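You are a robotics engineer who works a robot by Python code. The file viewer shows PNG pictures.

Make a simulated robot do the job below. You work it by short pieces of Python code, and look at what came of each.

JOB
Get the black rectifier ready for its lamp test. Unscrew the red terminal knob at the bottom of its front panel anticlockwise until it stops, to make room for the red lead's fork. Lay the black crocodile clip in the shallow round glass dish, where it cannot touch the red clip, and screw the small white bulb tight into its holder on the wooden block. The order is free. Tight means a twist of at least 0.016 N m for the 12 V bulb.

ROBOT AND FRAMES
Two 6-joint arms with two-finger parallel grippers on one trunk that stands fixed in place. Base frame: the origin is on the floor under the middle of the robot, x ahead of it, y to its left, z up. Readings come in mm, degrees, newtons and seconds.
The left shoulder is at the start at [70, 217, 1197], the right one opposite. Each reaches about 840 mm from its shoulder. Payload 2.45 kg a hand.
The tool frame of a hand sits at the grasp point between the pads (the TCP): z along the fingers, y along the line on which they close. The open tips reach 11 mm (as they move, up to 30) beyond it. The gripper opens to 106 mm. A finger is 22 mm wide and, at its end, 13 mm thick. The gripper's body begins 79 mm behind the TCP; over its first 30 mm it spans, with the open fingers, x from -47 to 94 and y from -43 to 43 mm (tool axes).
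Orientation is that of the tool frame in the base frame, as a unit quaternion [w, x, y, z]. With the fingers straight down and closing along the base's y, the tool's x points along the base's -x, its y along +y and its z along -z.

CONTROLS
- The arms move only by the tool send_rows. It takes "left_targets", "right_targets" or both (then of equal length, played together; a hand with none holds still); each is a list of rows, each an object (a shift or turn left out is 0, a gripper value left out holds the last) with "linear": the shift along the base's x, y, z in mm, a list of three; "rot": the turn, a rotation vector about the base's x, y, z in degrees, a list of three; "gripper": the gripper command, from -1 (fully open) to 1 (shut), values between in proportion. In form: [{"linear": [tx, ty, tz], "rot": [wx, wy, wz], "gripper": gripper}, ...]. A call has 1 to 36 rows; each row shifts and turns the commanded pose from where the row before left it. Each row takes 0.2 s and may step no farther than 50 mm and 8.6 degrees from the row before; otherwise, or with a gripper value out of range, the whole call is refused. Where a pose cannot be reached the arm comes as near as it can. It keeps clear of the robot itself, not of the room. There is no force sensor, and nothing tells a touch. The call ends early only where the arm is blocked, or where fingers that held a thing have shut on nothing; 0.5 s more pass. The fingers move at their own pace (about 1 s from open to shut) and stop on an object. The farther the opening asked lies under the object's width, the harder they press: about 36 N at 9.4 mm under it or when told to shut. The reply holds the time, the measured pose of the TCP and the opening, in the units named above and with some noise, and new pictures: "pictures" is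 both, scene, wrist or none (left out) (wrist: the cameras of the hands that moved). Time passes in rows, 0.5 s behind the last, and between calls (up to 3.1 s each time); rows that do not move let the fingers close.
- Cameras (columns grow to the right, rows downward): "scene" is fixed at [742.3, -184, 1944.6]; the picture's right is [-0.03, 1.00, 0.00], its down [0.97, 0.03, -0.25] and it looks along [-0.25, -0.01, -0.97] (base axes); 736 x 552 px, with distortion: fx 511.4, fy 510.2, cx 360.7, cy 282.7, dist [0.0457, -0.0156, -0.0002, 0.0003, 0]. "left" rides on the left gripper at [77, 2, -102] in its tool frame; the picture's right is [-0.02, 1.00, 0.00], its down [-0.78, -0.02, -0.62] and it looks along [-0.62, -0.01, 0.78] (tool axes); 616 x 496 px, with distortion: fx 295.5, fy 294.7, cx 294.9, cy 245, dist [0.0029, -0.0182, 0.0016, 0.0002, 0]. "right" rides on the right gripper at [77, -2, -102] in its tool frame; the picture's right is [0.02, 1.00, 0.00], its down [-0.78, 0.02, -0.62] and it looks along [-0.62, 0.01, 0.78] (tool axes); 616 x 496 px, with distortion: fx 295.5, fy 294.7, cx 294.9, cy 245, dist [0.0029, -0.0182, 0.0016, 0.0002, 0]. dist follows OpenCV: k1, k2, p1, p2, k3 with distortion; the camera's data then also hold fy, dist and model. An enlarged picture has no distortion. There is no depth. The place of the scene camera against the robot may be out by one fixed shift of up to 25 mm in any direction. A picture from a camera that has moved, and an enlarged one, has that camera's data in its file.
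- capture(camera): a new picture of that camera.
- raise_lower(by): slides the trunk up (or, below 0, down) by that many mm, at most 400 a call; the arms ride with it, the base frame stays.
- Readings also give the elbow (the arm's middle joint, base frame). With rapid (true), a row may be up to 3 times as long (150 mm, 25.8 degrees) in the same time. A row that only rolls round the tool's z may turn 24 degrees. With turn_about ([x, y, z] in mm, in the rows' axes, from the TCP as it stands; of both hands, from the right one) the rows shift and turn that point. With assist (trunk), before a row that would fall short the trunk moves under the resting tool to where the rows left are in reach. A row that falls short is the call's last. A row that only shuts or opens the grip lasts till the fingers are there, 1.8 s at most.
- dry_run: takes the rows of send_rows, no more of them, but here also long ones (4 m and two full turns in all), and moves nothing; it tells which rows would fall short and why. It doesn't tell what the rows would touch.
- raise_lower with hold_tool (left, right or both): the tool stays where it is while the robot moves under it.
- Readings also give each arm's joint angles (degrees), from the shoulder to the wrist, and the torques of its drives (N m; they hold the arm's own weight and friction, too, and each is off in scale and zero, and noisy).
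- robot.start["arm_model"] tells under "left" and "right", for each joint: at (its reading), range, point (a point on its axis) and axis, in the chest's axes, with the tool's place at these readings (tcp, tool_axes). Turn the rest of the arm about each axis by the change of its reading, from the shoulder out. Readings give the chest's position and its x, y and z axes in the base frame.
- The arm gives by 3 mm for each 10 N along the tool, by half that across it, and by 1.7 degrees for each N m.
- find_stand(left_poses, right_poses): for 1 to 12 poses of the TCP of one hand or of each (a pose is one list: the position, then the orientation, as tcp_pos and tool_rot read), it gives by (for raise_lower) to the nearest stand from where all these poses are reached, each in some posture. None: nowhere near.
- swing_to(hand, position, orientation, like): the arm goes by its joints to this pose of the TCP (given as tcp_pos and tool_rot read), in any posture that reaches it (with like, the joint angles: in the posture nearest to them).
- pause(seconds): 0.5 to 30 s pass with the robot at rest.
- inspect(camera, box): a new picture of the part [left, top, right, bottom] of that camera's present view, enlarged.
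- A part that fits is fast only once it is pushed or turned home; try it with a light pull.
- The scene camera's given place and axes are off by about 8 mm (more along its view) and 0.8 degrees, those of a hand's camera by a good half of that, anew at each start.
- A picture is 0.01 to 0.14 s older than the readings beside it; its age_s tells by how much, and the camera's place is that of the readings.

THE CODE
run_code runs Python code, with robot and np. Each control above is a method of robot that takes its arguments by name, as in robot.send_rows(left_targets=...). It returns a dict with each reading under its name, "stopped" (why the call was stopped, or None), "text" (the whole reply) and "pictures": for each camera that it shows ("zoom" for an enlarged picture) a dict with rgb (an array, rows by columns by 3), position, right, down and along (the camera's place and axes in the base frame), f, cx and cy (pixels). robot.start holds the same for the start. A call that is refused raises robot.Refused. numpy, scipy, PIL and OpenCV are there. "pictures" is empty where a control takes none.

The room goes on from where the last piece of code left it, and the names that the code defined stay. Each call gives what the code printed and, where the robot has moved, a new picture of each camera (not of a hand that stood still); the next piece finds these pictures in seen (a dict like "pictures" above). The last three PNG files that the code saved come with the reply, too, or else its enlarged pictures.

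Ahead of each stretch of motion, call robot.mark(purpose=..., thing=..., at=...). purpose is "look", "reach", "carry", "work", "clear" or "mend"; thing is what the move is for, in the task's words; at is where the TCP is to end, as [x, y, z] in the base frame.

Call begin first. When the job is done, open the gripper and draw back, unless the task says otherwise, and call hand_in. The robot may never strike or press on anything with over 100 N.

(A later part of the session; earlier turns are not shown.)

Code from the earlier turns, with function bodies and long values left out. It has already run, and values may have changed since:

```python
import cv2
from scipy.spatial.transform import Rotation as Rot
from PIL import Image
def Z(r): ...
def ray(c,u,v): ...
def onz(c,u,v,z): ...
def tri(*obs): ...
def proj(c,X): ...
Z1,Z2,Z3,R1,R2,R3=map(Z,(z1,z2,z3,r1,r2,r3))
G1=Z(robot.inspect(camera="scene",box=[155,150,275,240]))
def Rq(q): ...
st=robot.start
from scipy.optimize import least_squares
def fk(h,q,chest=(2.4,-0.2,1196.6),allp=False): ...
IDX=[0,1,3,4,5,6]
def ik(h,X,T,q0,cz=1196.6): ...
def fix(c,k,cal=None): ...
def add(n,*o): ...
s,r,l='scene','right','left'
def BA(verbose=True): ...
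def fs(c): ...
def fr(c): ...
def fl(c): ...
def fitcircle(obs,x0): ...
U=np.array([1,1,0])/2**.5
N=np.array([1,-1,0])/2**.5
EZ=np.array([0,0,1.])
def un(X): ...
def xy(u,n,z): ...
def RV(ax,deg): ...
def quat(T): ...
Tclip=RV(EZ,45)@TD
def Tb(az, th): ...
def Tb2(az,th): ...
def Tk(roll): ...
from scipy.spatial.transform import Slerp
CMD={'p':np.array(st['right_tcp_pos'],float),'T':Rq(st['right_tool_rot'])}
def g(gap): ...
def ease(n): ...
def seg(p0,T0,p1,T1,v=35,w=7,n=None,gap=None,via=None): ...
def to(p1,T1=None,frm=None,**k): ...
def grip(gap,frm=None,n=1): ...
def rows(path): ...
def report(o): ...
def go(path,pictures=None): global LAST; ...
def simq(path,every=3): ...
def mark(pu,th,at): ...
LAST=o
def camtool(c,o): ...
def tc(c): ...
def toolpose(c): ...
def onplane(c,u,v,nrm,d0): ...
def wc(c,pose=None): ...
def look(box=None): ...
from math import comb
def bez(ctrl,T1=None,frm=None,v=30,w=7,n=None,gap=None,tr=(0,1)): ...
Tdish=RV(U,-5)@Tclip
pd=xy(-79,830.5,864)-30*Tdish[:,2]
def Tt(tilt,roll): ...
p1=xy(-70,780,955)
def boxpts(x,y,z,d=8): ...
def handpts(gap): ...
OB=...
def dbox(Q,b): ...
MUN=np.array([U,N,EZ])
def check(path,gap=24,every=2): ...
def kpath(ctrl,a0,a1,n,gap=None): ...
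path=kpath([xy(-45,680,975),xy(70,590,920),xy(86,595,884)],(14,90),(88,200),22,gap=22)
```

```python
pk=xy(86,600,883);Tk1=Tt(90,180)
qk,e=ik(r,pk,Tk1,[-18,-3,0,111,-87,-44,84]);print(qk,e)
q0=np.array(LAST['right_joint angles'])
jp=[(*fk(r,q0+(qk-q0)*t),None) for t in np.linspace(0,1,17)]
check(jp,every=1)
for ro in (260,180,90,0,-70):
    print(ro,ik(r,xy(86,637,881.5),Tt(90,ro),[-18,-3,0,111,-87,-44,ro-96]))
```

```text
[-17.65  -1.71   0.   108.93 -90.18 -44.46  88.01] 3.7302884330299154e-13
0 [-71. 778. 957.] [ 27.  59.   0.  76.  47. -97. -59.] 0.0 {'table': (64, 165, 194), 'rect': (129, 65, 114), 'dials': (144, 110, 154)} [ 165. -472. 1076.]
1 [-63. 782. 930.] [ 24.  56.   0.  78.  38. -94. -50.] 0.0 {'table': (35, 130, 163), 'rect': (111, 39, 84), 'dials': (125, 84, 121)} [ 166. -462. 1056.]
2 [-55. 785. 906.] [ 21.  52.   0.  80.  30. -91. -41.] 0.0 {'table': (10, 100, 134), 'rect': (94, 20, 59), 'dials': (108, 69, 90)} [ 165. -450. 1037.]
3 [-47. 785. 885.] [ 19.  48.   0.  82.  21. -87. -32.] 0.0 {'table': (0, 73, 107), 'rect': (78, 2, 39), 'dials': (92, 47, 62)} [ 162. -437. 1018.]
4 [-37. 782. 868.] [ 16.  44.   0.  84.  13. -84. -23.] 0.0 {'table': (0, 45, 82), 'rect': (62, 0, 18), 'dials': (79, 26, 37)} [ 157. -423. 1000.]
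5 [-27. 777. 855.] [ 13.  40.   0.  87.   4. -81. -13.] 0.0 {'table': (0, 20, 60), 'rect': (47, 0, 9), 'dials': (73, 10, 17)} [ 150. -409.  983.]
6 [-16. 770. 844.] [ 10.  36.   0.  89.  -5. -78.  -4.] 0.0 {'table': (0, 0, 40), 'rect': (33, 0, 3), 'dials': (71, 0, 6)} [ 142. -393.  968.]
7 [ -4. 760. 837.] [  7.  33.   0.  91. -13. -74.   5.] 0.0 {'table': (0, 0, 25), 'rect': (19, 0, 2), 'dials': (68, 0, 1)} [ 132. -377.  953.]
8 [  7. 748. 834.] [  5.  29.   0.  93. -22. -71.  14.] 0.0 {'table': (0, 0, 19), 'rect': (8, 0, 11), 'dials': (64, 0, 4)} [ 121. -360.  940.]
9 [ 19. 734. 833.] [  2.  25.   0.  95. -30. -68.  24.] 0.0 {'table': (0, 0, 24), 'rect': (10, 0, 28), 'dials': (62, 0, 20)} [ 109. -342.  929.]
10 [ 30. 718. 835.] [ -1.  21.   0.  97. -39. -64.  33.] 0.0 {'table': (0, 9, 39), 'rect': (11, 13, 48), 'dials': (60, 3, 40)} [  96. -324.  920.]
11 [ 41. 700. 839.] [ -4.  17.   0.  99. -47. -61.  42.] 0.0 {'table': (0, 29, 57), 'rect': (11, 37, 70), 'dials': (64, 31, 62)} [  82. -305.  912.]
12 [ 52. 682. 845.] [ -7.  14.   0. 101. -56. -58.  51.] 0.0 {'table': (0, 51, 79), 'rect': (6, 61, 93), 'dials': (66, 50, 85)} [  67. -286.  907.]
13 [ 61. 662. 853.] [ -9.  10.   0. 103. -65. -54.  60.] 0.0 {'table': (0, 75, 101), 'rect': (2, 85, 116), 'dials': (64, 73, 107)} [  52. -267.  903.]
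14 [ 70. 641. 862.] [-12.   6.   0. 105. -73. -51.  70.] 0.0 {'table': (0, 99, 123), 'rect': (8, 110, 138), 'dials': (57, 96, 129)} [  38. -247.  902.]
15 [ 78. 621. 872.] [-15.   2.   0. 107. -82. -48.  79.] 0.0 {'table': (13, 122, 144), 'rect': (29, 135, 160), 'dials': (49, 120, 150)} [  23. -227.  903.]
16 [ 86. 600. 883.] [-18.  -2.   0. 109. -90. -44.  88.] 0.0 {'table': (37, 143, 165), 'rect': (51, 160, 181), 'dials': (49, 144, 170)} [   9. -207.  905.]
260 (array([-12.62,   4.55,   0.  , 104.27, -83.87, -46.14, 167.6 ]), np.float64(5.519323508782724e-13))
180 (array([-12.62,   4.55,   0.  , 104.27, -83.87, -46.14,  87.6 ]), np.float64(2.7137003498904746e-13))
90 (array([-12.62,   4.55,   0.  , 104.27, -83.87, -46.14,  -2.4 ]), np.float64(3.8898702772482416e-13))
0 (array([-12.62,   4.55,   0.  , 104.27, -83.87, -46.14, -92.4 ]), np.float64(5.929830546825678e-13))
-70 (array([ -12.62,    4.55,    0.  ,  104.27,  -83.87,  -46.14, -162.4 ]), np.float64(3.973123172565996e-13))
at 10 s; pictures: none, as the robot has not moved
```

```python
from scipy.optimize import minimize
OB['cable']=((-200,-20),(620,700),(700,872))
qs,_=ik(r,CMD['p'],CMD['T'],LAST['right_joint angles'])
Fh,Bh=handpts(22)
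from scipy.spatial import ConvexHull
HP=np.vstack([Fh[::9],Bh[::11],Fh[ConvexHull(Fh).vertices],Bh[ConvexHull(Bh).vertices]])
def jb(x,t,qa,qb):
    d=np.zeros((2,7));d[:,IDX]=x.reshape(2,6)
    return qa+(qb-qa)*t+3*t*(1-t)**2*d[0]+3*t*t*(1-t)*d[1]
def resid(x):
    ps=[fk(r,jb(x,t,qs,qk)) for t in np.linspace(0,1,15)];e=[]
    for a,b in zip(ps[:-1],ps[1:]):
        e+=list((b[0]-a[0])/20)+list(np.degrees(Rot.from_matrix(b[1]@a[1].T).as_rotvec())/8)
    for p,T in ps:
        Q=(HP@T.T+p)@MUN.T
        for b in OB.values():
            b=np.array(b);dd=np.maximum(b[:,0]-Q,Q-b[:,1]);sd=(np.linalg.norm(np.maximum(dd,0),axis=1)+np.minimum(dd.max(1),0)).min()
            e.append(max(0,36-sd)/4)
    return np.r_[e,x/80]
res=least_squares(resid,np.zeros(12),diff_step=None,max_nfev=60);print(res.x)
path=[(*fk(r,jb(res.x,t,qs,qk)),22) for t in ease(20)]
path=[(p,Rot.from_matrix(T).as_matrix(),gp) for p,T,gp in path];path[-1]=(pk,Tk1,22)
check(path,every=1)
print(max(np.linalg.norm(x['rot']) for x in rows(path)))
print(robot.dry_run(right_targets=rows(path))['text'])
```

```text
[ -2.83  35.63  31.04  47.18 -32.67  73.55 -44.37  34.88  38.09 -12.18   3.83  24.92]
0 [-70. 775. 961.] [ 27.  59.   0.  78.  46. -98. -52.] 0.0 {'table': (68, 168, 198), 'rect': (122, 63, 112), 'dials': (137, 112, 152), 'cable': (79, 154, 187)} [ 164. -472. 1076.]
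1 [-70. 768. 968.] [ 25.  61.   0.  82.  45. -99. -42.] 0.0 {'table': (74, 172, 203), 'rect': (114, 63, 111), 'dials': (130, 109, 150), 'cable': (79, 158, 191)} [ 158. -475. 1078.]
2 [-71. 760. 972.] [  22.   62.    0.   86.   44. -100.  -30.] 0.0 {'table': (77, 172, 205), 'rect': (106, 63, 107), 'dials': (122, 104, 144), 'cable': (77, 159, 192)} [ 151. -478. 1079.]
3 [-71. 752. 973.] [  19.   63.    0.   91.   41. -100.  -17.] 0.0 {'table': (77, 167, 203), 'rect': (96, 61, 99), 'dials': (114, 97, 135), 'cable': (74, 154, 189)} [ 142. -481. 1079.]
4 [-69. 745. 970.] [  15.   63.    0.   96.   37. -100.   -4.] 0.0 {'table': (73, 156, 194), 'rect': (86, 57, 86), 'dials': (103, 89, 121), 'cable': (69, 141, 180)} [ 133. -482. 1076.]
5 [-66. 738. 964.] [ 10.  63.   0. 101.  31. -98.   9.] 0.0 {'table': (66, 138, 179), 'rect': (77, 50, 71), 'dials': (91, 79, 104), 'cable': (62, 122, 166)} [ 122. -482. 1072.]
6 [-61. 732. 955.] [  5.  63.   0. 106.  23. -95.  22.] 0.0 {'table': (57, 118, 161), 'rect': (68, 40, 59), 'dials': (78, 67, 86), 'cable': (54, 94, 146)} [ 111. -481. 1064.]
7 [-52. 725. 946.] [ -1.  61.   0. 111.  14. -92.  33.] 0.0 {'table': (49, 98, 142), 'rect': (59, 33, 56), 'dials': (66, 53, 72), 'cable': (45, 66, 123)} [  97. -477. 1053.]
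8 [-41. 715. 938.] [ -7.  58.   0. 115.   3. -87.  43.] 0.0 {'table': (43, 83, 127), 'rect': (54, 33, 64), 'dials': (58, 43, 68), 'cable': (36, 44, 102)} [  80. -470. 1039.]
9 [-29. 704. 932.] [-13.  55.   0. 118.  -9. -82.  51.] 0.0 {'table': (41, 76, 119), 'rect': (48, 37, 81), 'dials': (53, 36, 76), 'cable': (35, 34, 87)} [  62. -459. 1024.]
10 [-18. 689. 929.] [-17.  50.   0. 120. -22. -76.  58.] 0.0 {'table': (42, 78, 118), 'rect': (47, 55, 100), 'dials': (47, 45, 91), 'cable': (35, 34, 81)} [  41. -444. 1007.]
11 [ -8. 673. 928.] [-21.  45.   0. 121. -34. -70.  64.] 0.0 {'table': (45, 86, 122), 'rect': (41, 77, 119), 'dials': (48, 64, 109), 'cable': (40, 41, 81)} [  21. -425.  989.]
12 [ -1. 657. 927.] [-24.  38.   0. 121. -46. -65.  69.] 0.0 {'table': (46, 95, 129), 'rect': (36, 98, 136), 'dials': (41, 84, 125), 'cable': (44, 50, 86)} [   2. -401.  973.]
13 [  6. 643. 924.] [-26.  32.   0. 121. -57. -60.  73.] 0.0 {'table': (47, 104, 137), 'rect': (39, 116, 150), 'dials': (37, 102, 138), 'cable': (44, 59, 93)} [ -12. -373.  956.]
14 [ 14. 630. 918.] [-26.  25.   0. 119. -66. -55.  76.] 0.0 {'table': (44, 112, 144), 'rect': (37, 131, 160), 'dials': (37, 115, 147), 'cable': (40, 68, 101)} [ -20. -342.  942.]
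15 [ 24. 620. 910.] [-25.  18.   0. 117. -74. -52.  79.] 0.0 {'table': (40, 120, 150), 'rect': (37, 140, 166), 'dials': (33, 125, 154), 'cable': (34, 76, 109)} [ -22. -309.  929.]
16 [ 38. 613. 901.] [-23.  12.   0. 115. -80. -49.  82.] 0.0 {'table': (37, 127, 155), 'rect': (39, 147, 171), 'dials': (32, 133, 159), 'cable': (31, 84, 119)} [ -18. -278.  919.]
17 [ 54. 607. 893.] [-21.   6.   0. 113. -85. -47.  85.] 0.0 {'table': (35, 133, 159), 'rect': (44, 152, 175), 'dials': (38, 138, 163), 'cable': (40, 94, 129)} [ -10. -249.  912.]
18 [ 71. 603. 887.] [-19.   2.   0. 111. -88. -45.  87.] 0.0 {'table': (35, 139, 163), 'rect': (48, 157, 178), 'dials': (44, 142, 166), 'cable': (55, 105, 140)} [  -0. -226.  907.]
19 [ 86. 600. 883.] [-18.  -2.   0. 109. -90. -44.  88.] 0.0 {'table': (37, 143, 165), 'rect': (51, 160, 181), 'dials': (49, 144, 170), 'cable': (71, 116, 151)} [   9. -207.  905.]
10.763351934686723
every row is in reach
at 10 s; pictures: scene
```

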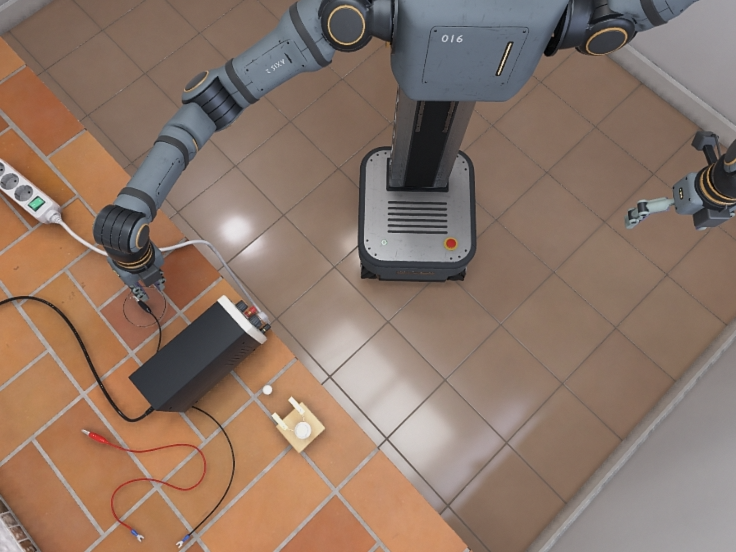

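```python
p_,T_=np.array(st['right_tcp_pos']),Rq(st['right_tool_rot'])
ext=[]
for a,b in(((202,314),(333,319)),((232,372),(353,373))):
    q_=least_squares(lambda x:np.r_[proj(fs(G1),p_+T_@(x*[1,-1,1]))-a,proj(fs(G1),p_+T_@x)-b],[-60,20,-120]);print(q_.x);ext.append(q_.x)
assert all(x[0]>-88 for x in ext)
def resample(dense,v=35,w=7.8,gap=None):
    c=[0]
    for a,b in zip(dense[:-1],dense[1:]):
        c.append(c[-1]+max(np.linalg.norm(b[0]-a[0])/v,np.degrees(Rot.from_matrix(b[1]@a[1].T).magnitude())/w))
    n=int(np.ceil(c[-1]+1.6));wt=np.ones(n);wt[0]=wt[-1]=.4;wt[1]=wt[-2]=.8
    tt=np.cumsum(wt)/wt.sum()*c[-1];tt[-1]=c[-1]
    sl=Slerp(c,Rot.from_matrix([d[1] for d in dense]));PP=np.array([d[0] for d in dense])
    return [(np.array([np.interp(t,c,PP[:,j]) for j in range(3)]),sl(t).as_matrix(),gap) for t in tt]
dense=[fk(r,jb(res.x,t,qs,qk)) for t in np.linspace(0,1,200)]
path=resample(dense,gap=19);path[-1]=(pk,Tk1,19);print(len(path),max(np.linalg.norm(x['rot']) for x in rows(path)))
d=robot.dry_run(right_targets=rows(path))['text'];print(d);assert 'every row' in d
mark("reach","red terminal knob",xy(86,637,881.5))
o=go(path)
K2=look([220,100,380,230]);K2f=look()
KS2=Z(robot.inspect(camera="scene",box=[215,255,335,345]))
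```

```text
[ -39.33   16.35 -110.75]
[-44.78  15.48 -88.15]
21 7.656490198848893
every row is in reach
t 15.8 stopped None tcp [ 484.7 -363.5  882.9] un [ 85.7  599.77 882.9 ] err [-0.38 -0.05 -0.1 ] [-0.04  0.11  0.39] gap 18.7
  q [-18.2, -1.6, 0.0, 109.9, -89.8, -44.3, 87.5] tau [5.48, 1.74, 0.97, 7.6, -0.9, -0.19, -0.14] chest [2.1, 1.3, 1196.8]
at 16 s; pictures: scene, right, 052_zoom.png, 054_zoom.png
```

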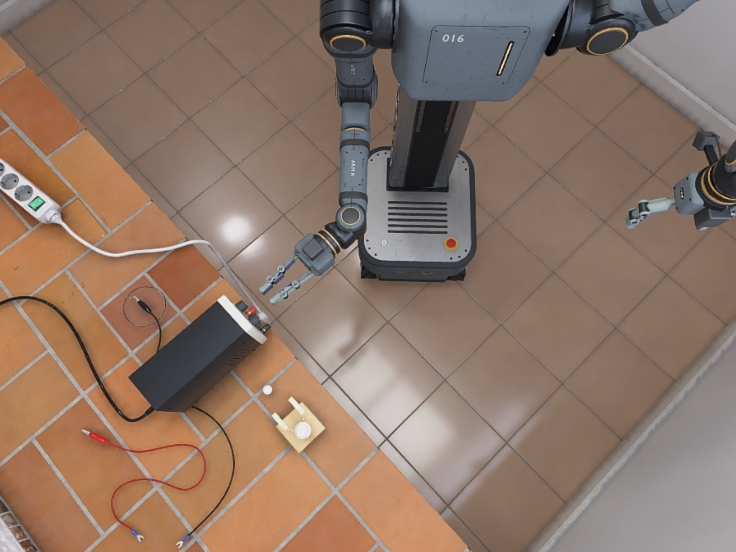

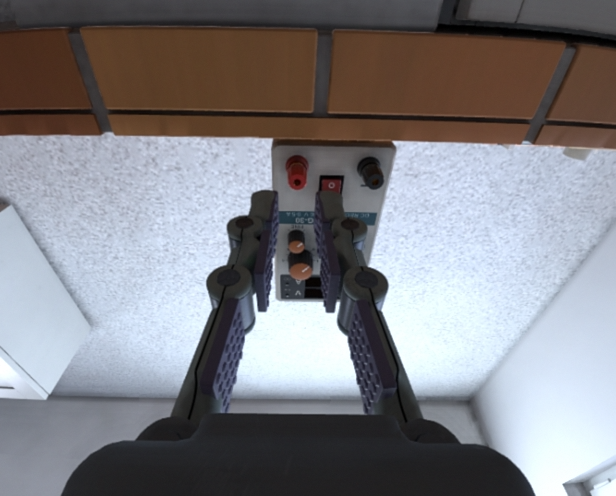

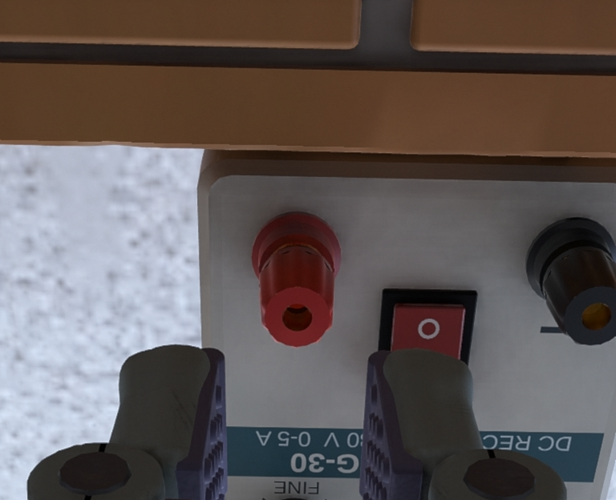

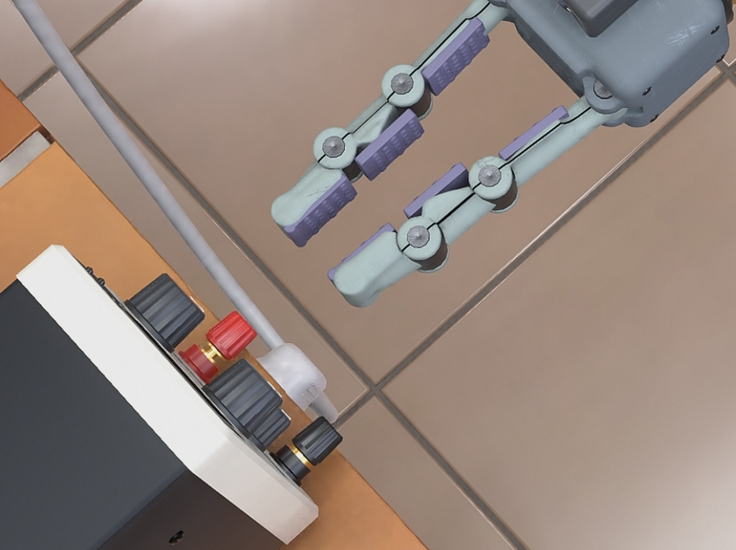

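```python
print('red tip',[un(x) if i==0 else x for i,x in enumerate(tri((wc(K2),297,317),(fr(R1),301,102),(fs(Z1),337,231)))])
print('red tip',[un(x) if i==0 else x for i,x in enumerate(tri((wc(K2),297,317),(fs(Z1),337,231)))])
print('black tip',[un(x) if i==0 else x for i,x in enumerate(tri((wc(K2),596,316),(fr(R1),411,211),(fs(Z1),422,335)))])
print('base',un(onplane(wc(K2),297,248,N,681)),'edge',[un(onplane(wc(K2),u,v,N,665)) for u,v in((100,146),(500,156))])
print('switch O',un(tri((wc(K2),428,328),(fr(R1),306,225))[0]),un(onplane(wc(K2),393,304,N,678)),un(onplane(wc(K2),383,289,N,681)))
print('discs by scene',[un(onz(fs(KS2),u,v,883+11.6)) for u,v in((333,147),(418,237),(401,84),(489,176))])
print('discs tool',[onplane(tc(K2),u,v,[1,0,0],11.6) for u,v in((95,468),(498,476))],[onplane(tc(K2),u,v,[1,0,0],10.9) for u,v in((224,350),(369,353))])
print('knob outline',[un(onz(fs(KS2),u,v,881.6)) for u,v in((236,311),(257,334),(206,334),(229,360),(199,346),(221,369),(181,353))])
KS3=Z(robot.inspect(camera="scene",box=[236,298,276,328]))
```

```text
red tip [array([ 86.43, 658.95, 881.68]), [0.12, 0.14, 0.14]]
red tip [array([ 86.51, 659.01, 881.81]), [0.08, 0.08]]
black tip [array([133.87, 661.26, 881.87]), [0.4, 0.35, 0.31]]
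base [ 86.5  681.   880.12] edge [array([ 57.15, 665.  , 858.11]), array([115.67, 665.  , 858.44])]
switch O [110.   679.18 893.76] [103.22 678.   888.63] [101.6  681.   887.31]
discs by scene [array([ 63.95, 597.13, 894.6 ]), array([108.12, 596.91, 894.6 ]), array([ 63.02, 565.24, 894.6 ]), array([108.68, 565.  , 894.6 ])]
discs tool [array([ 11.6 , -22.24,   1.48]), array([11.6 , 21.93,  1.2 ])] [array([10.9 , -9.42, 29.99]), array([10.9 ,  9.39, 29.87])]
knob outline [array([ 81.02, 658.92, 881.6 ]), array([ 92.15, 658.92, 881.6 ]), array([ 80.09, 671.64, 881.6 ]), array([ 92.47, 671.79, 881.6 ]), array([ 81.65, 676.09, 881.6 ]), array([ 92.98, 675.81, 881.6 ]), array([ 79.28, 682.15, 881.6 ])]
at 16 s; pictures: 056_zoom.png
```

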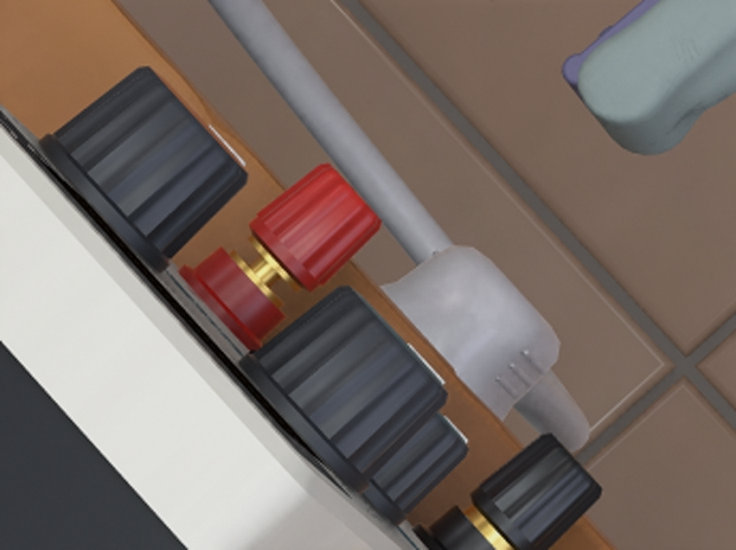

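```python
pK=xy(86.45,634.7,881.8)
n=12;p0=CMD['p'].copy();path=[]
for i,e in enumerate(ease(n)):
    lat=min(1,e*2);pp=un(p0)+(un(pK)-un(p0))*[lat,e,lat]
    path.append((xy(*pp),Tt(90,180+72*e),None))
print(max(np.linalg.norm(x['rot']) for x in rows(path)))
d=robot.dry_run(right_targets=rows(path))['text'];print(d);assert 'every row' in d
mark("reach","red terminal knob",pK)
o=go(path)
KB=[250,160,350,240]
K3=look(KB)
KSB=[215,255,335,345]
KS4=Z(robot.inspect(camera="scene",box=KSB))
```

```text
8.156365655398988
every row is in reach
t 18.5 stopped None tcp [ 510.3 -387.4  882.6] un [ 86.9  634.77 882.6 ] err [0.37 0.27 0.8 ] [0.08 0.   0.12] gap 18.7
  q [-13.2, 4.4, 0.0, 105.3, -83.7, -46.2, 159.4] tau [6.93, 3.16, 1.01, 7.74, -0.95, -0.19, -0.14] chest [2.3, 1.1, 1196.8]
at 19 s; pictures: scene, right, 059_zoom.png, 060_zoom.png
```

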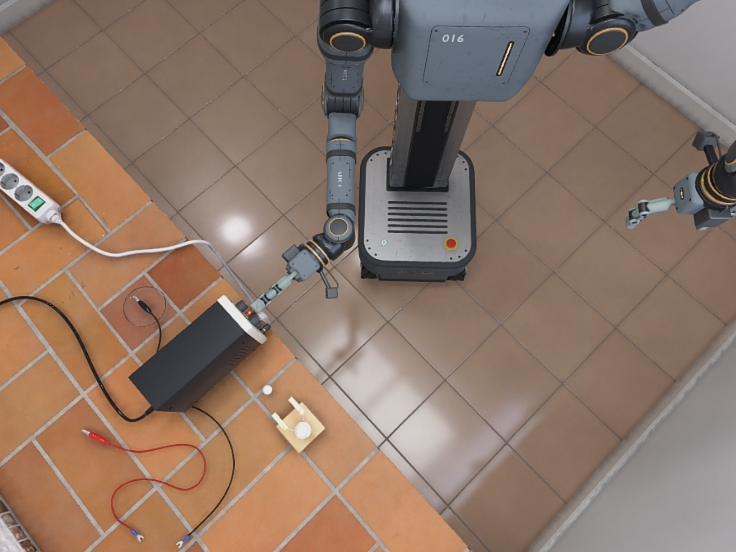

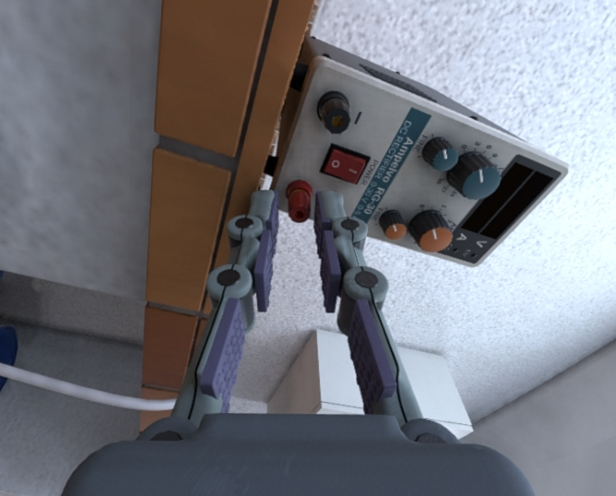

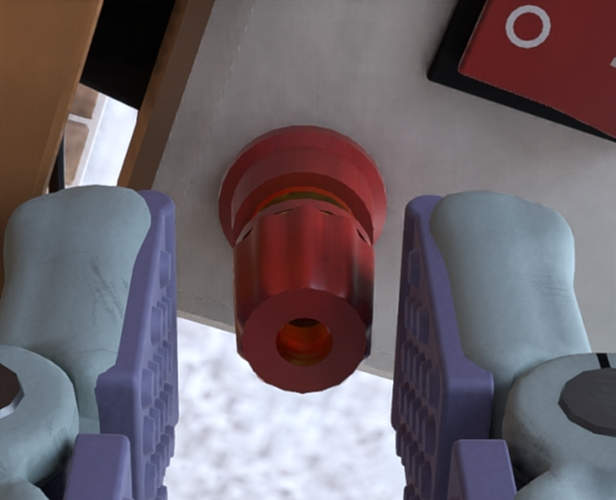

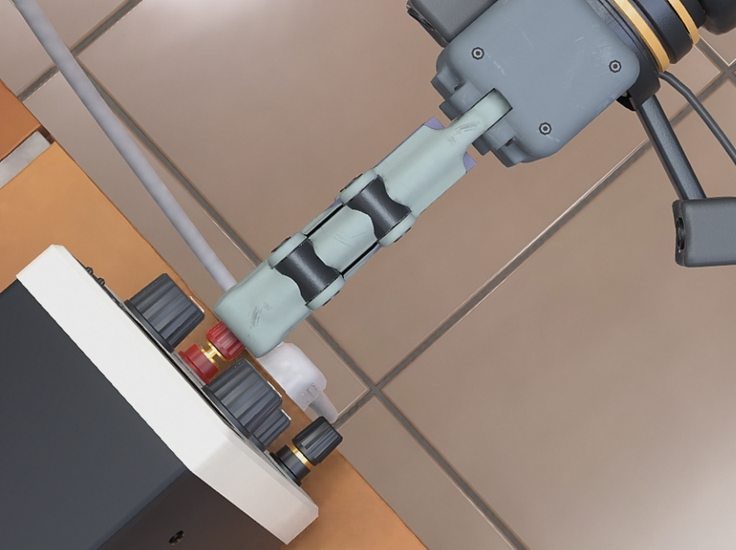

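```python
X,e=tri((wc(K2),297,317),(wc(K3),304,341));print(un(X),e)
X,e=tri((wc(K2),297,248),(wc(K3),302,200));print(un(X),e)
X,e=tri((wc(K2),428,328),(wc(K3),528,27));print(un(X),e)
for nn in (658,659,660,661): print(nn,un(onplane(wc(K3),304,341,N,nn)),un(onplane(wc(K2),297,317,N,nn)))
print([onplane(tc(K3),u,v,[1,0,0],10.9) for u,v in((174,195),(407,199))])
K3f=look()
X,e=tri((wc(K2f),374.8,182),(wc(K3f),337,123));print('black',un(X),e)
print(toolpose(K2)[0]-K2['pose'][0],toolpose(K3)[0]-K3['pose'][0])
```

```text
[ 86.38 661.14 883.15] [0.22, 0.22]
[ 86.32 685.93 882.94] [0.67, 0.67]
[110.15 681.74 895.23] [0.24, 0.24]
658 [ 88.15 658.   882.64] [ 86.41 658.   881.34]
659 [ 87.54 659.   882.87] [ 86.43 659.   881.84]
660 [ 86.93 660.   883.1 ] [ 86.44 660.   882.34]
661 [ 86.33 661.   883.32] [ 86.46 661.   882.85]
[array([10.9 , -9.34, 29.74]), array([10.9 ,  9.43, 29.75])]
black [133.71 663.36 883.18] [0.24, 0.24]
[-1.3  -0.74  0.5 ] [ 0.1  -1.45 -1.29]
at 19 s; pictures: none, as the robot has not moved
```

```python
pK=xy(86.4,637.3,883.1)
mark("reach","red terminal knob",pK)
o=go(grip(9.5,to(pK,n=1)))
K4=look(KB);KS5=Z(robot.inspect(camera="scene",box=KSB))
ROLL=252
def roll_to(a,frm=None,w=20,gap=None):
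    global ROLL
    p=CMD['p'] if not frm else frm[-1][0]
    n=int(np.ceil(abs(a-ROLL)/w+1));wt=np.ones(n);wt[0]=wt[-1]=.5
    out=[(p,Tt(90,ROLL+(a-ROLL)*e),gap) for e in np.cumsum(wt)/wt.sum()];ROLL=a
    return (frm or [])+out
mark("work","red terminal knob",pK)
o=go(roll_to(165))
K5=look(KB);KS6=Z(robot.inspect(camera="scene",box=KSB))
def mont(name,ims,crop=None,sc=1,gam=1,cols=None):
    a=[c['rgb'] if crop is None else c['rgb'][crop[1]:crop[3],crop[0]:crop[2]] for c in ims]
    a=[cv2.resize(np.ascontiguousarray(x),None,fx=sc,fy=sc,interpolation=cv2.INTER_CUBIC) for x in a]
    cols=cols or len(a)
    while len(a)%cols: a.append(a[0]*0)
    m=np.vstack([np.hstack(a[i:i+cols]) for i in range(0,len(a),cols)])
    Image.fromarray((255*(m/255.)**gam).astype('uint8')).save(name)
mont('m1.png',[K4,K5],(150,100,450,420),2,0.6);mont('m2.png',[KS2,KS5,KS6],(165,290,285,400),4)
```

```text
t 19.2 stopped None tcp [ 510.3 -389.7  883.9] un [ 85.28 636.4  883.9 ] err [-1.43 -0.15  0.8 ] [0.08 0.   0.12] gap 12.1
  q [-13.0, 4.7, 0.0, 105.3, -83.2, -46.3, 159.0] tau [6.33, 2.89, 0.85, 7.66, -0.99, -0.2, -0.18] chest [2.2, 1.4, 1196.8]
t 20.9 stopped None tcp [ 510.4 -389.4  883.9] un [ 85.56 636.25 883.9 ] err [-1.33  0.15  0.8 ] [-0.17 -0.13  0.24] gap 12.1
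  q [-13.1, 4.8, 0.0, 105.2, -83.7, -46.0, 72.4] tau [5.25, 3.08, 0.87, 6.4, -0.55, -0.18, -0.22] chest [2.1, 1.5, 1196.8]
at 21 s; pictures: scene, right, m1.png, m2.png
```

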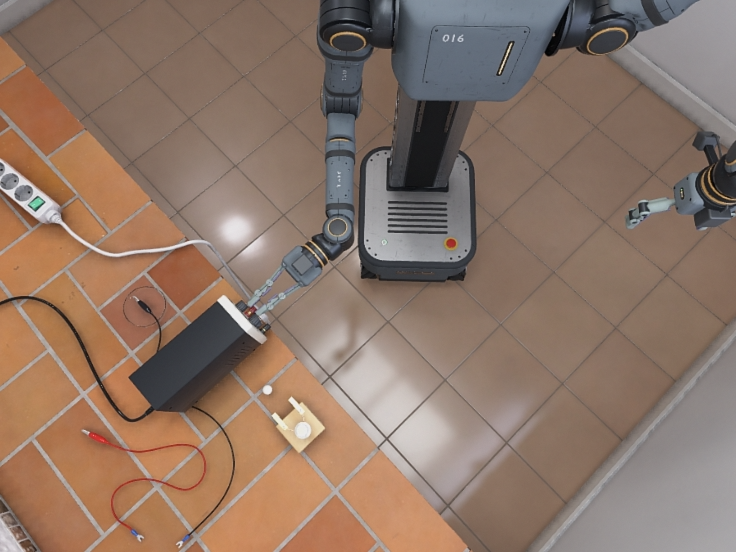

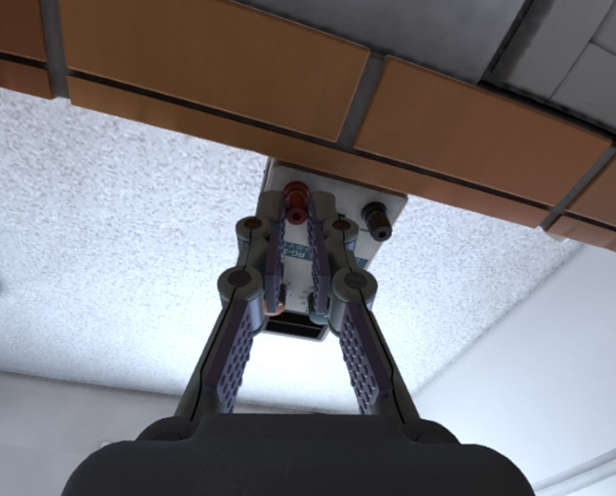

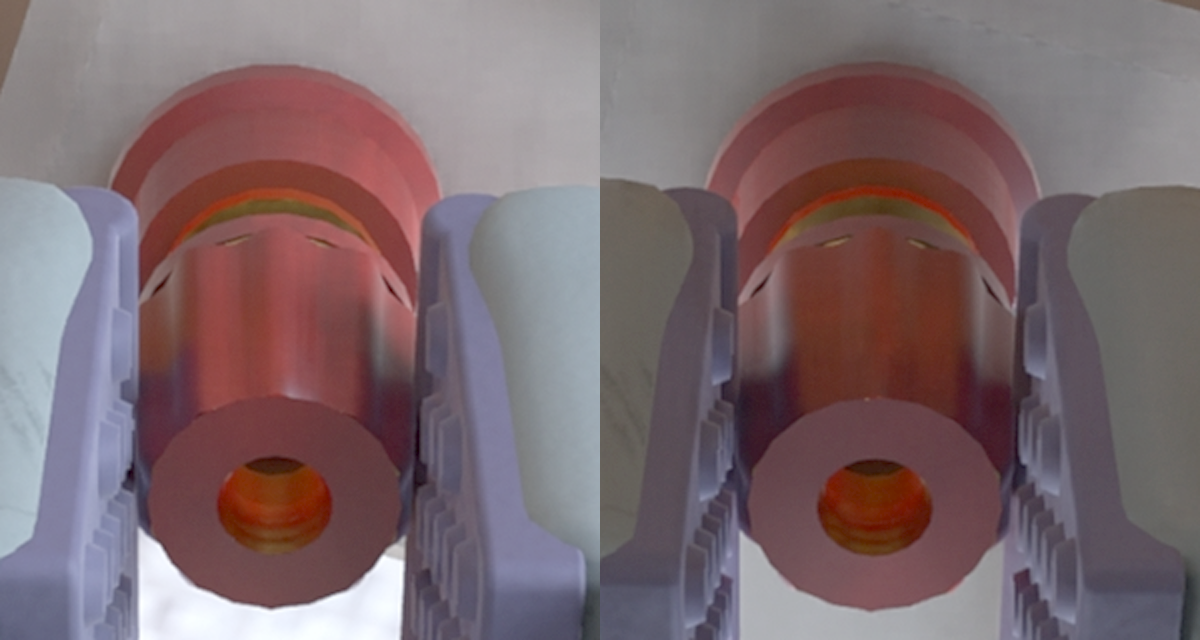

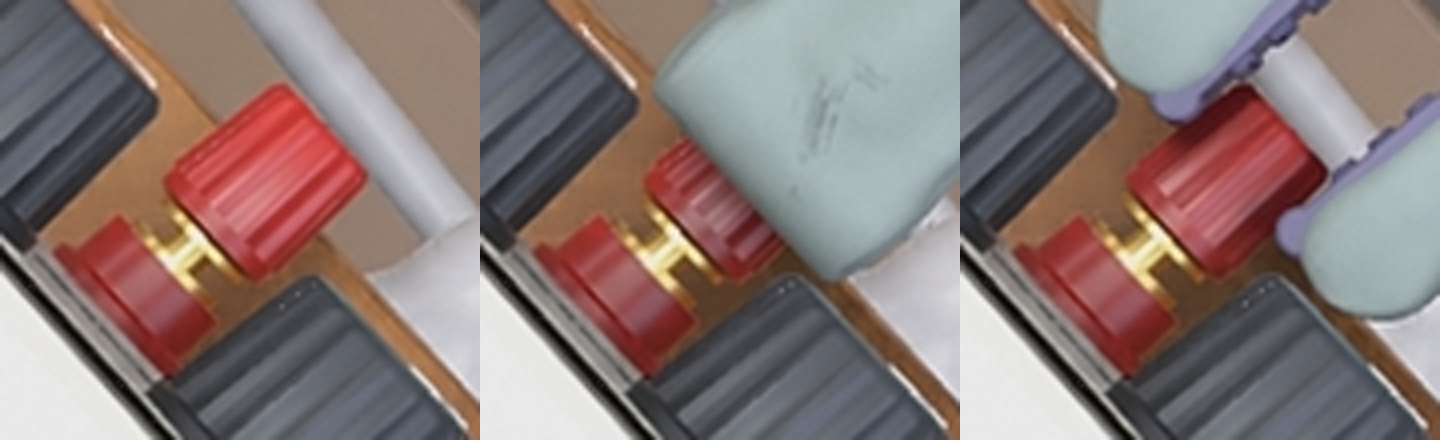

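```python
o=go(roll_to(45))
K6=look(KB);KS7=Z(robot.inspect(camera="scene",box=KSB))
mont('m1.png',[K5,K6],(150,100,450,420),2,0.6);mont('m2.png',[KS2,KS6,KS7],(165,290,285,400),4)
```

```text
t 22.6 stopped None tcp [ 510.2 -389.2  883.6] un [ 85.56 635.97 883.6 ] err [-1.53  0.35  0.5 ] [-0.29  0.03  0.23] gap 12.1
  q [-13.1, 4.7, 0.0, 105.3, -83.6, -46.1, -47.7] tau [6.19, 3.63, 0.97, 7.41, -1.03, -0.54, -0.23] chest [2.5, 1.4, 1196.8]
at 23 s; pictures: scene, right, m1.png, m2.png
```

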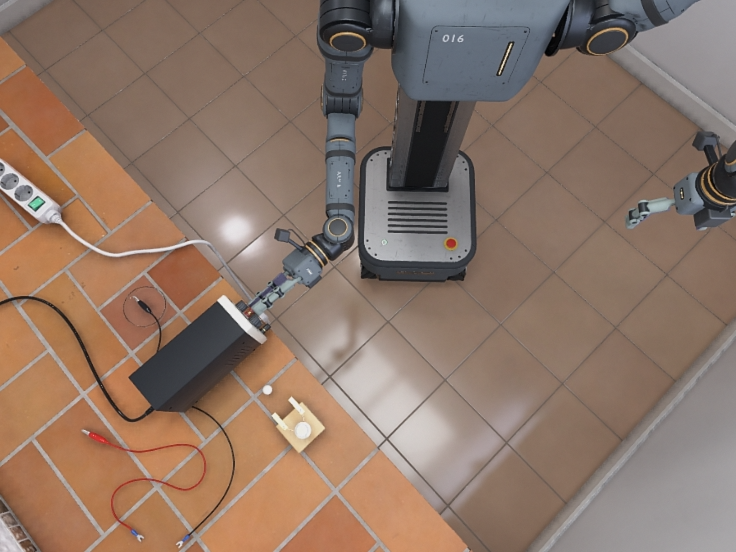

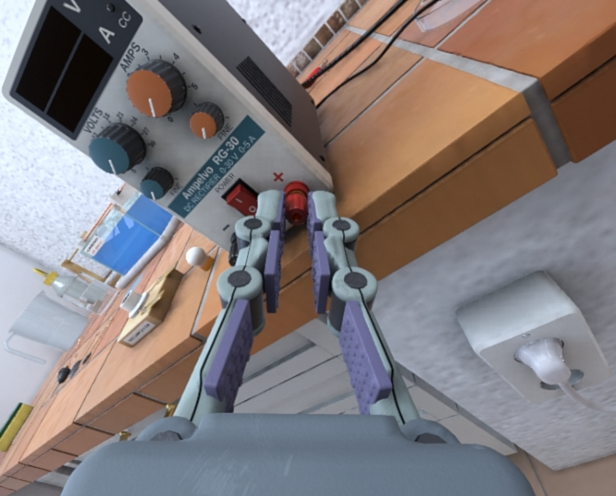

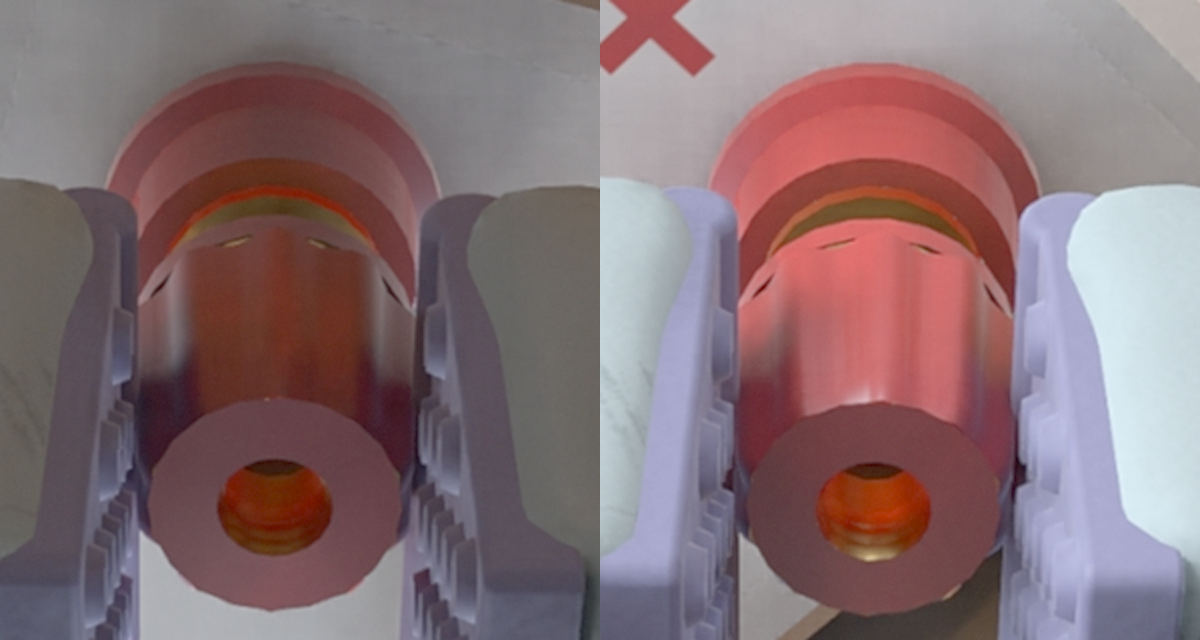

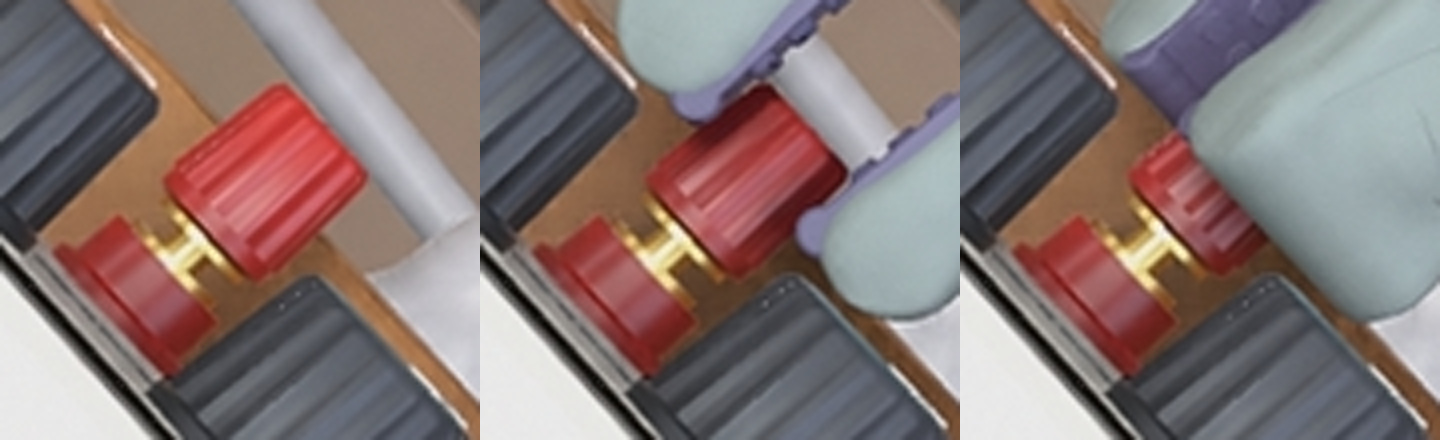

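```python
BB1=look([160,220,250,292]);BB2=look([100,255,210,355])
o=go(roll_to(-58))
K7=look(KB);KS8=Z(robot.inspect(camera="scene",box=KSB))
mont('m0.png',[BB1,BB2])
mont('m1.png',[K6,K7],(150,100,450,420),2,0.6);mont('m2.png',[KS2,KS7,KS8],(165,290,285,400),4)
```

```text
t 24.5 stopped None tcp [ 510.  -389.2  883.9] un [ 85.42 635.83 883.9 ] err [-1.73  0.35  0.8 ] [-0.1   0.5   0.19] gap 12.1
  q [-13.0, 4.8, 0.0, 105.5, -82.8, -46.2, -151.7] tau [7.03, 4.25, 0.94, 8.15, -0.95, -0.36, -0.21] chest [1.9, 1.8, 1196.8]
at 24 s; pictures: scene, right, m0.png, m1.png, m2.png
```

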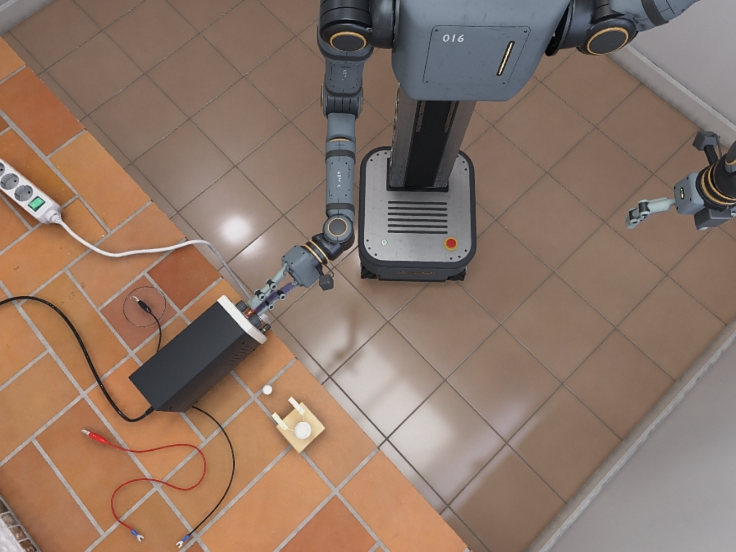

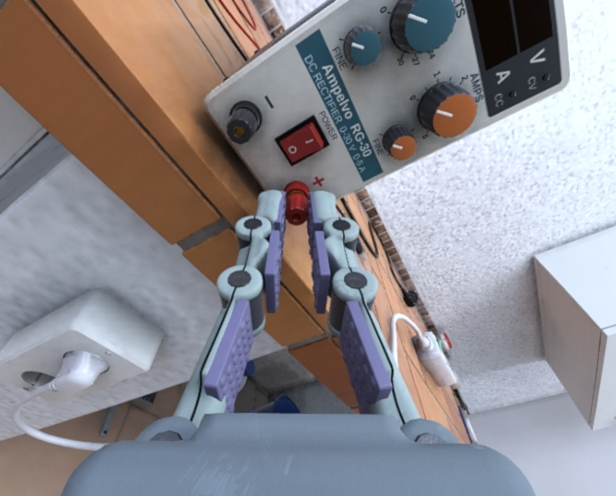

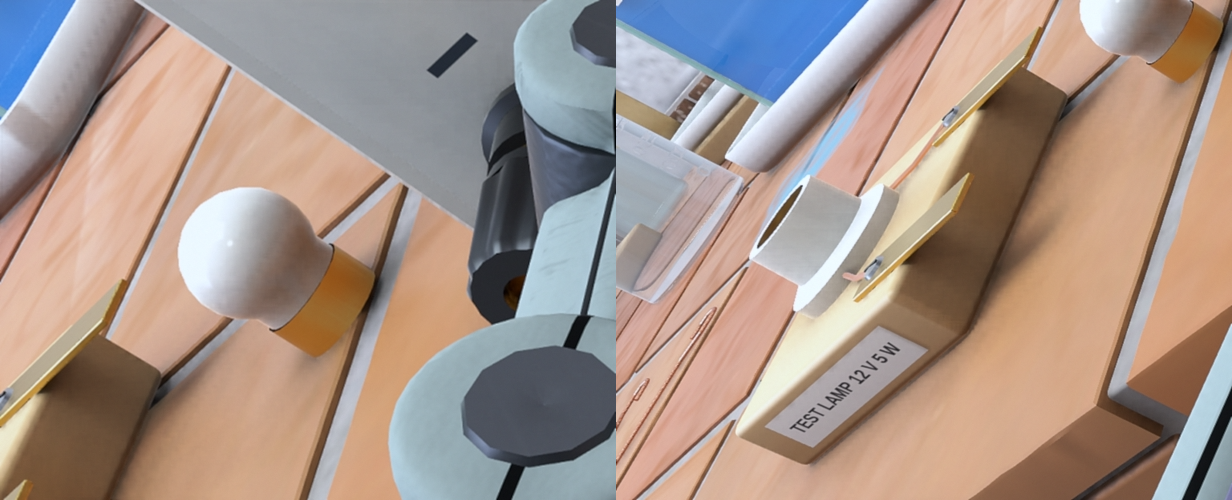

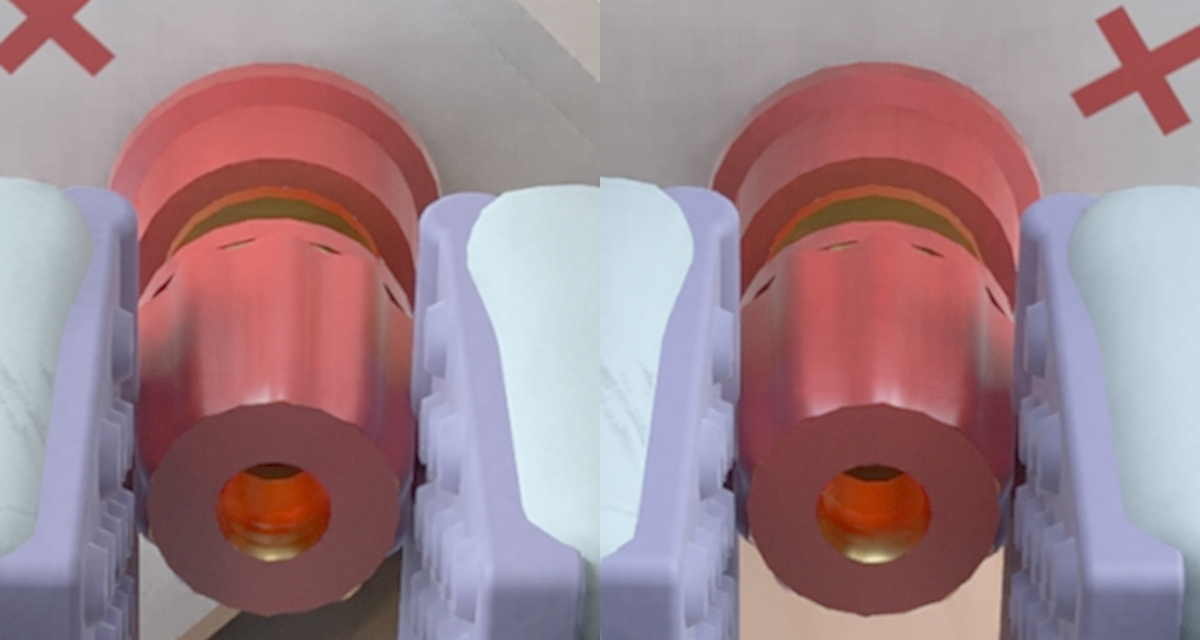

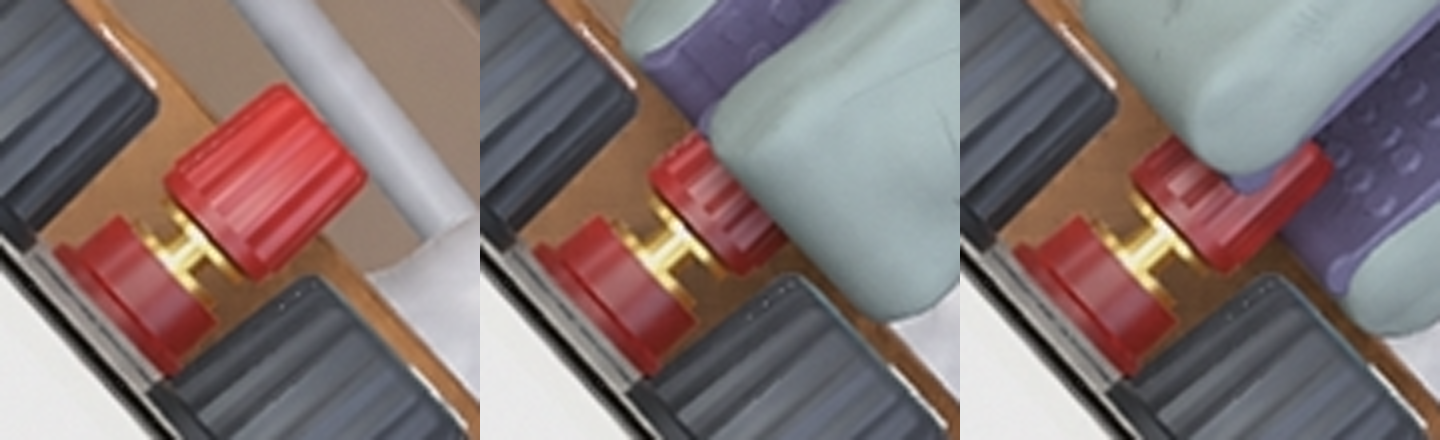

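```python
from scipy.ndimage import map_coordinates
def knobgap(c):
    cc=fs(c);ns=np.arange(666,682,0.02);im=c['rgb'].astype(float);out=[]
    for du in(-1,0,1):
        pts=np.array([proj(cc,xy(86.45+du,n_,881.7)) for n_ in ns])
        G=map_coordinates(im[...,1]-im[...,2],[pts[:,1],pts[:,0]],order=1)
        idx=np.where(G>25)[0];out.append((ns[idx[0]],ns[idx[-1]]))
    return np.mean(out,0)
print([knobgap(c) for c in(KS2,KS5,KS6,KS7,KS8)])
pK=xy(86.4,636.2,883.1)
mark("work","red terminal knob",pK)
path=grip(17.5);path=to(pK,frm=path,n=1);path=roll_to(255,path,w=23.5);path=grip(9.5,path)
o=go(path)
K8=look(KB);KS9=Z(robot.inspect(camera="scene",box=KSB))
o=go(roll_to(115))
K9=look(KB);KS10=Z(robot.inspect(camera="scene",box=KSB))
print([knobgap(c) for c in(KS9,KS10)])
mont('m1.png',[K8,K9],(150,100,450,420),2,0.6);mont('m2.png',[KS8,KS9,KS10],(165,290,285,400),4)
```

```text
[array([672.52, 676.48]), array([672.65, 676.65]), array([672.3 , 676.66]), array([672.27, 676.67]), array([671.81, 676.63])]
t 29.1 stopped None tcp [ 509.9 -389.5  883.9] un [ 85.14 635.97 883.9 ] err [-1.06 -0.73  0.8 ] [ 0.1  -0.1   0.01] gap 11.6
  q [-13.1, 4.6, 0.0, 105.4, -83.4, -46.2, 162.0] tau [6.43, 2.41, 0.98, 6.85, -0.76, 0.1, -0.12] chest [2.2, 0.8, 1196.8]
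t 31.2 stopped None tcp [ 508.6 -387.6  882.3] un [ 85.56 633.71 882.3 ] err [-2.36  1.17 -0.8 ] [-0.36  0.25  0.28] gap 11.6
  q [-13.1, 4.7, 0.0, 105.3, -83.6, -46.1, 22.0] tau [4.75, 2.52, 0.91, 6.71, -0.67, -0.36, -0.22] chest [2.0, 1.6, 1196.8]
[array([671.8 , 676.63]), array([671.45, 676.62])]
at 31 s; pictures: scene, right, m1.png, m2.png
```

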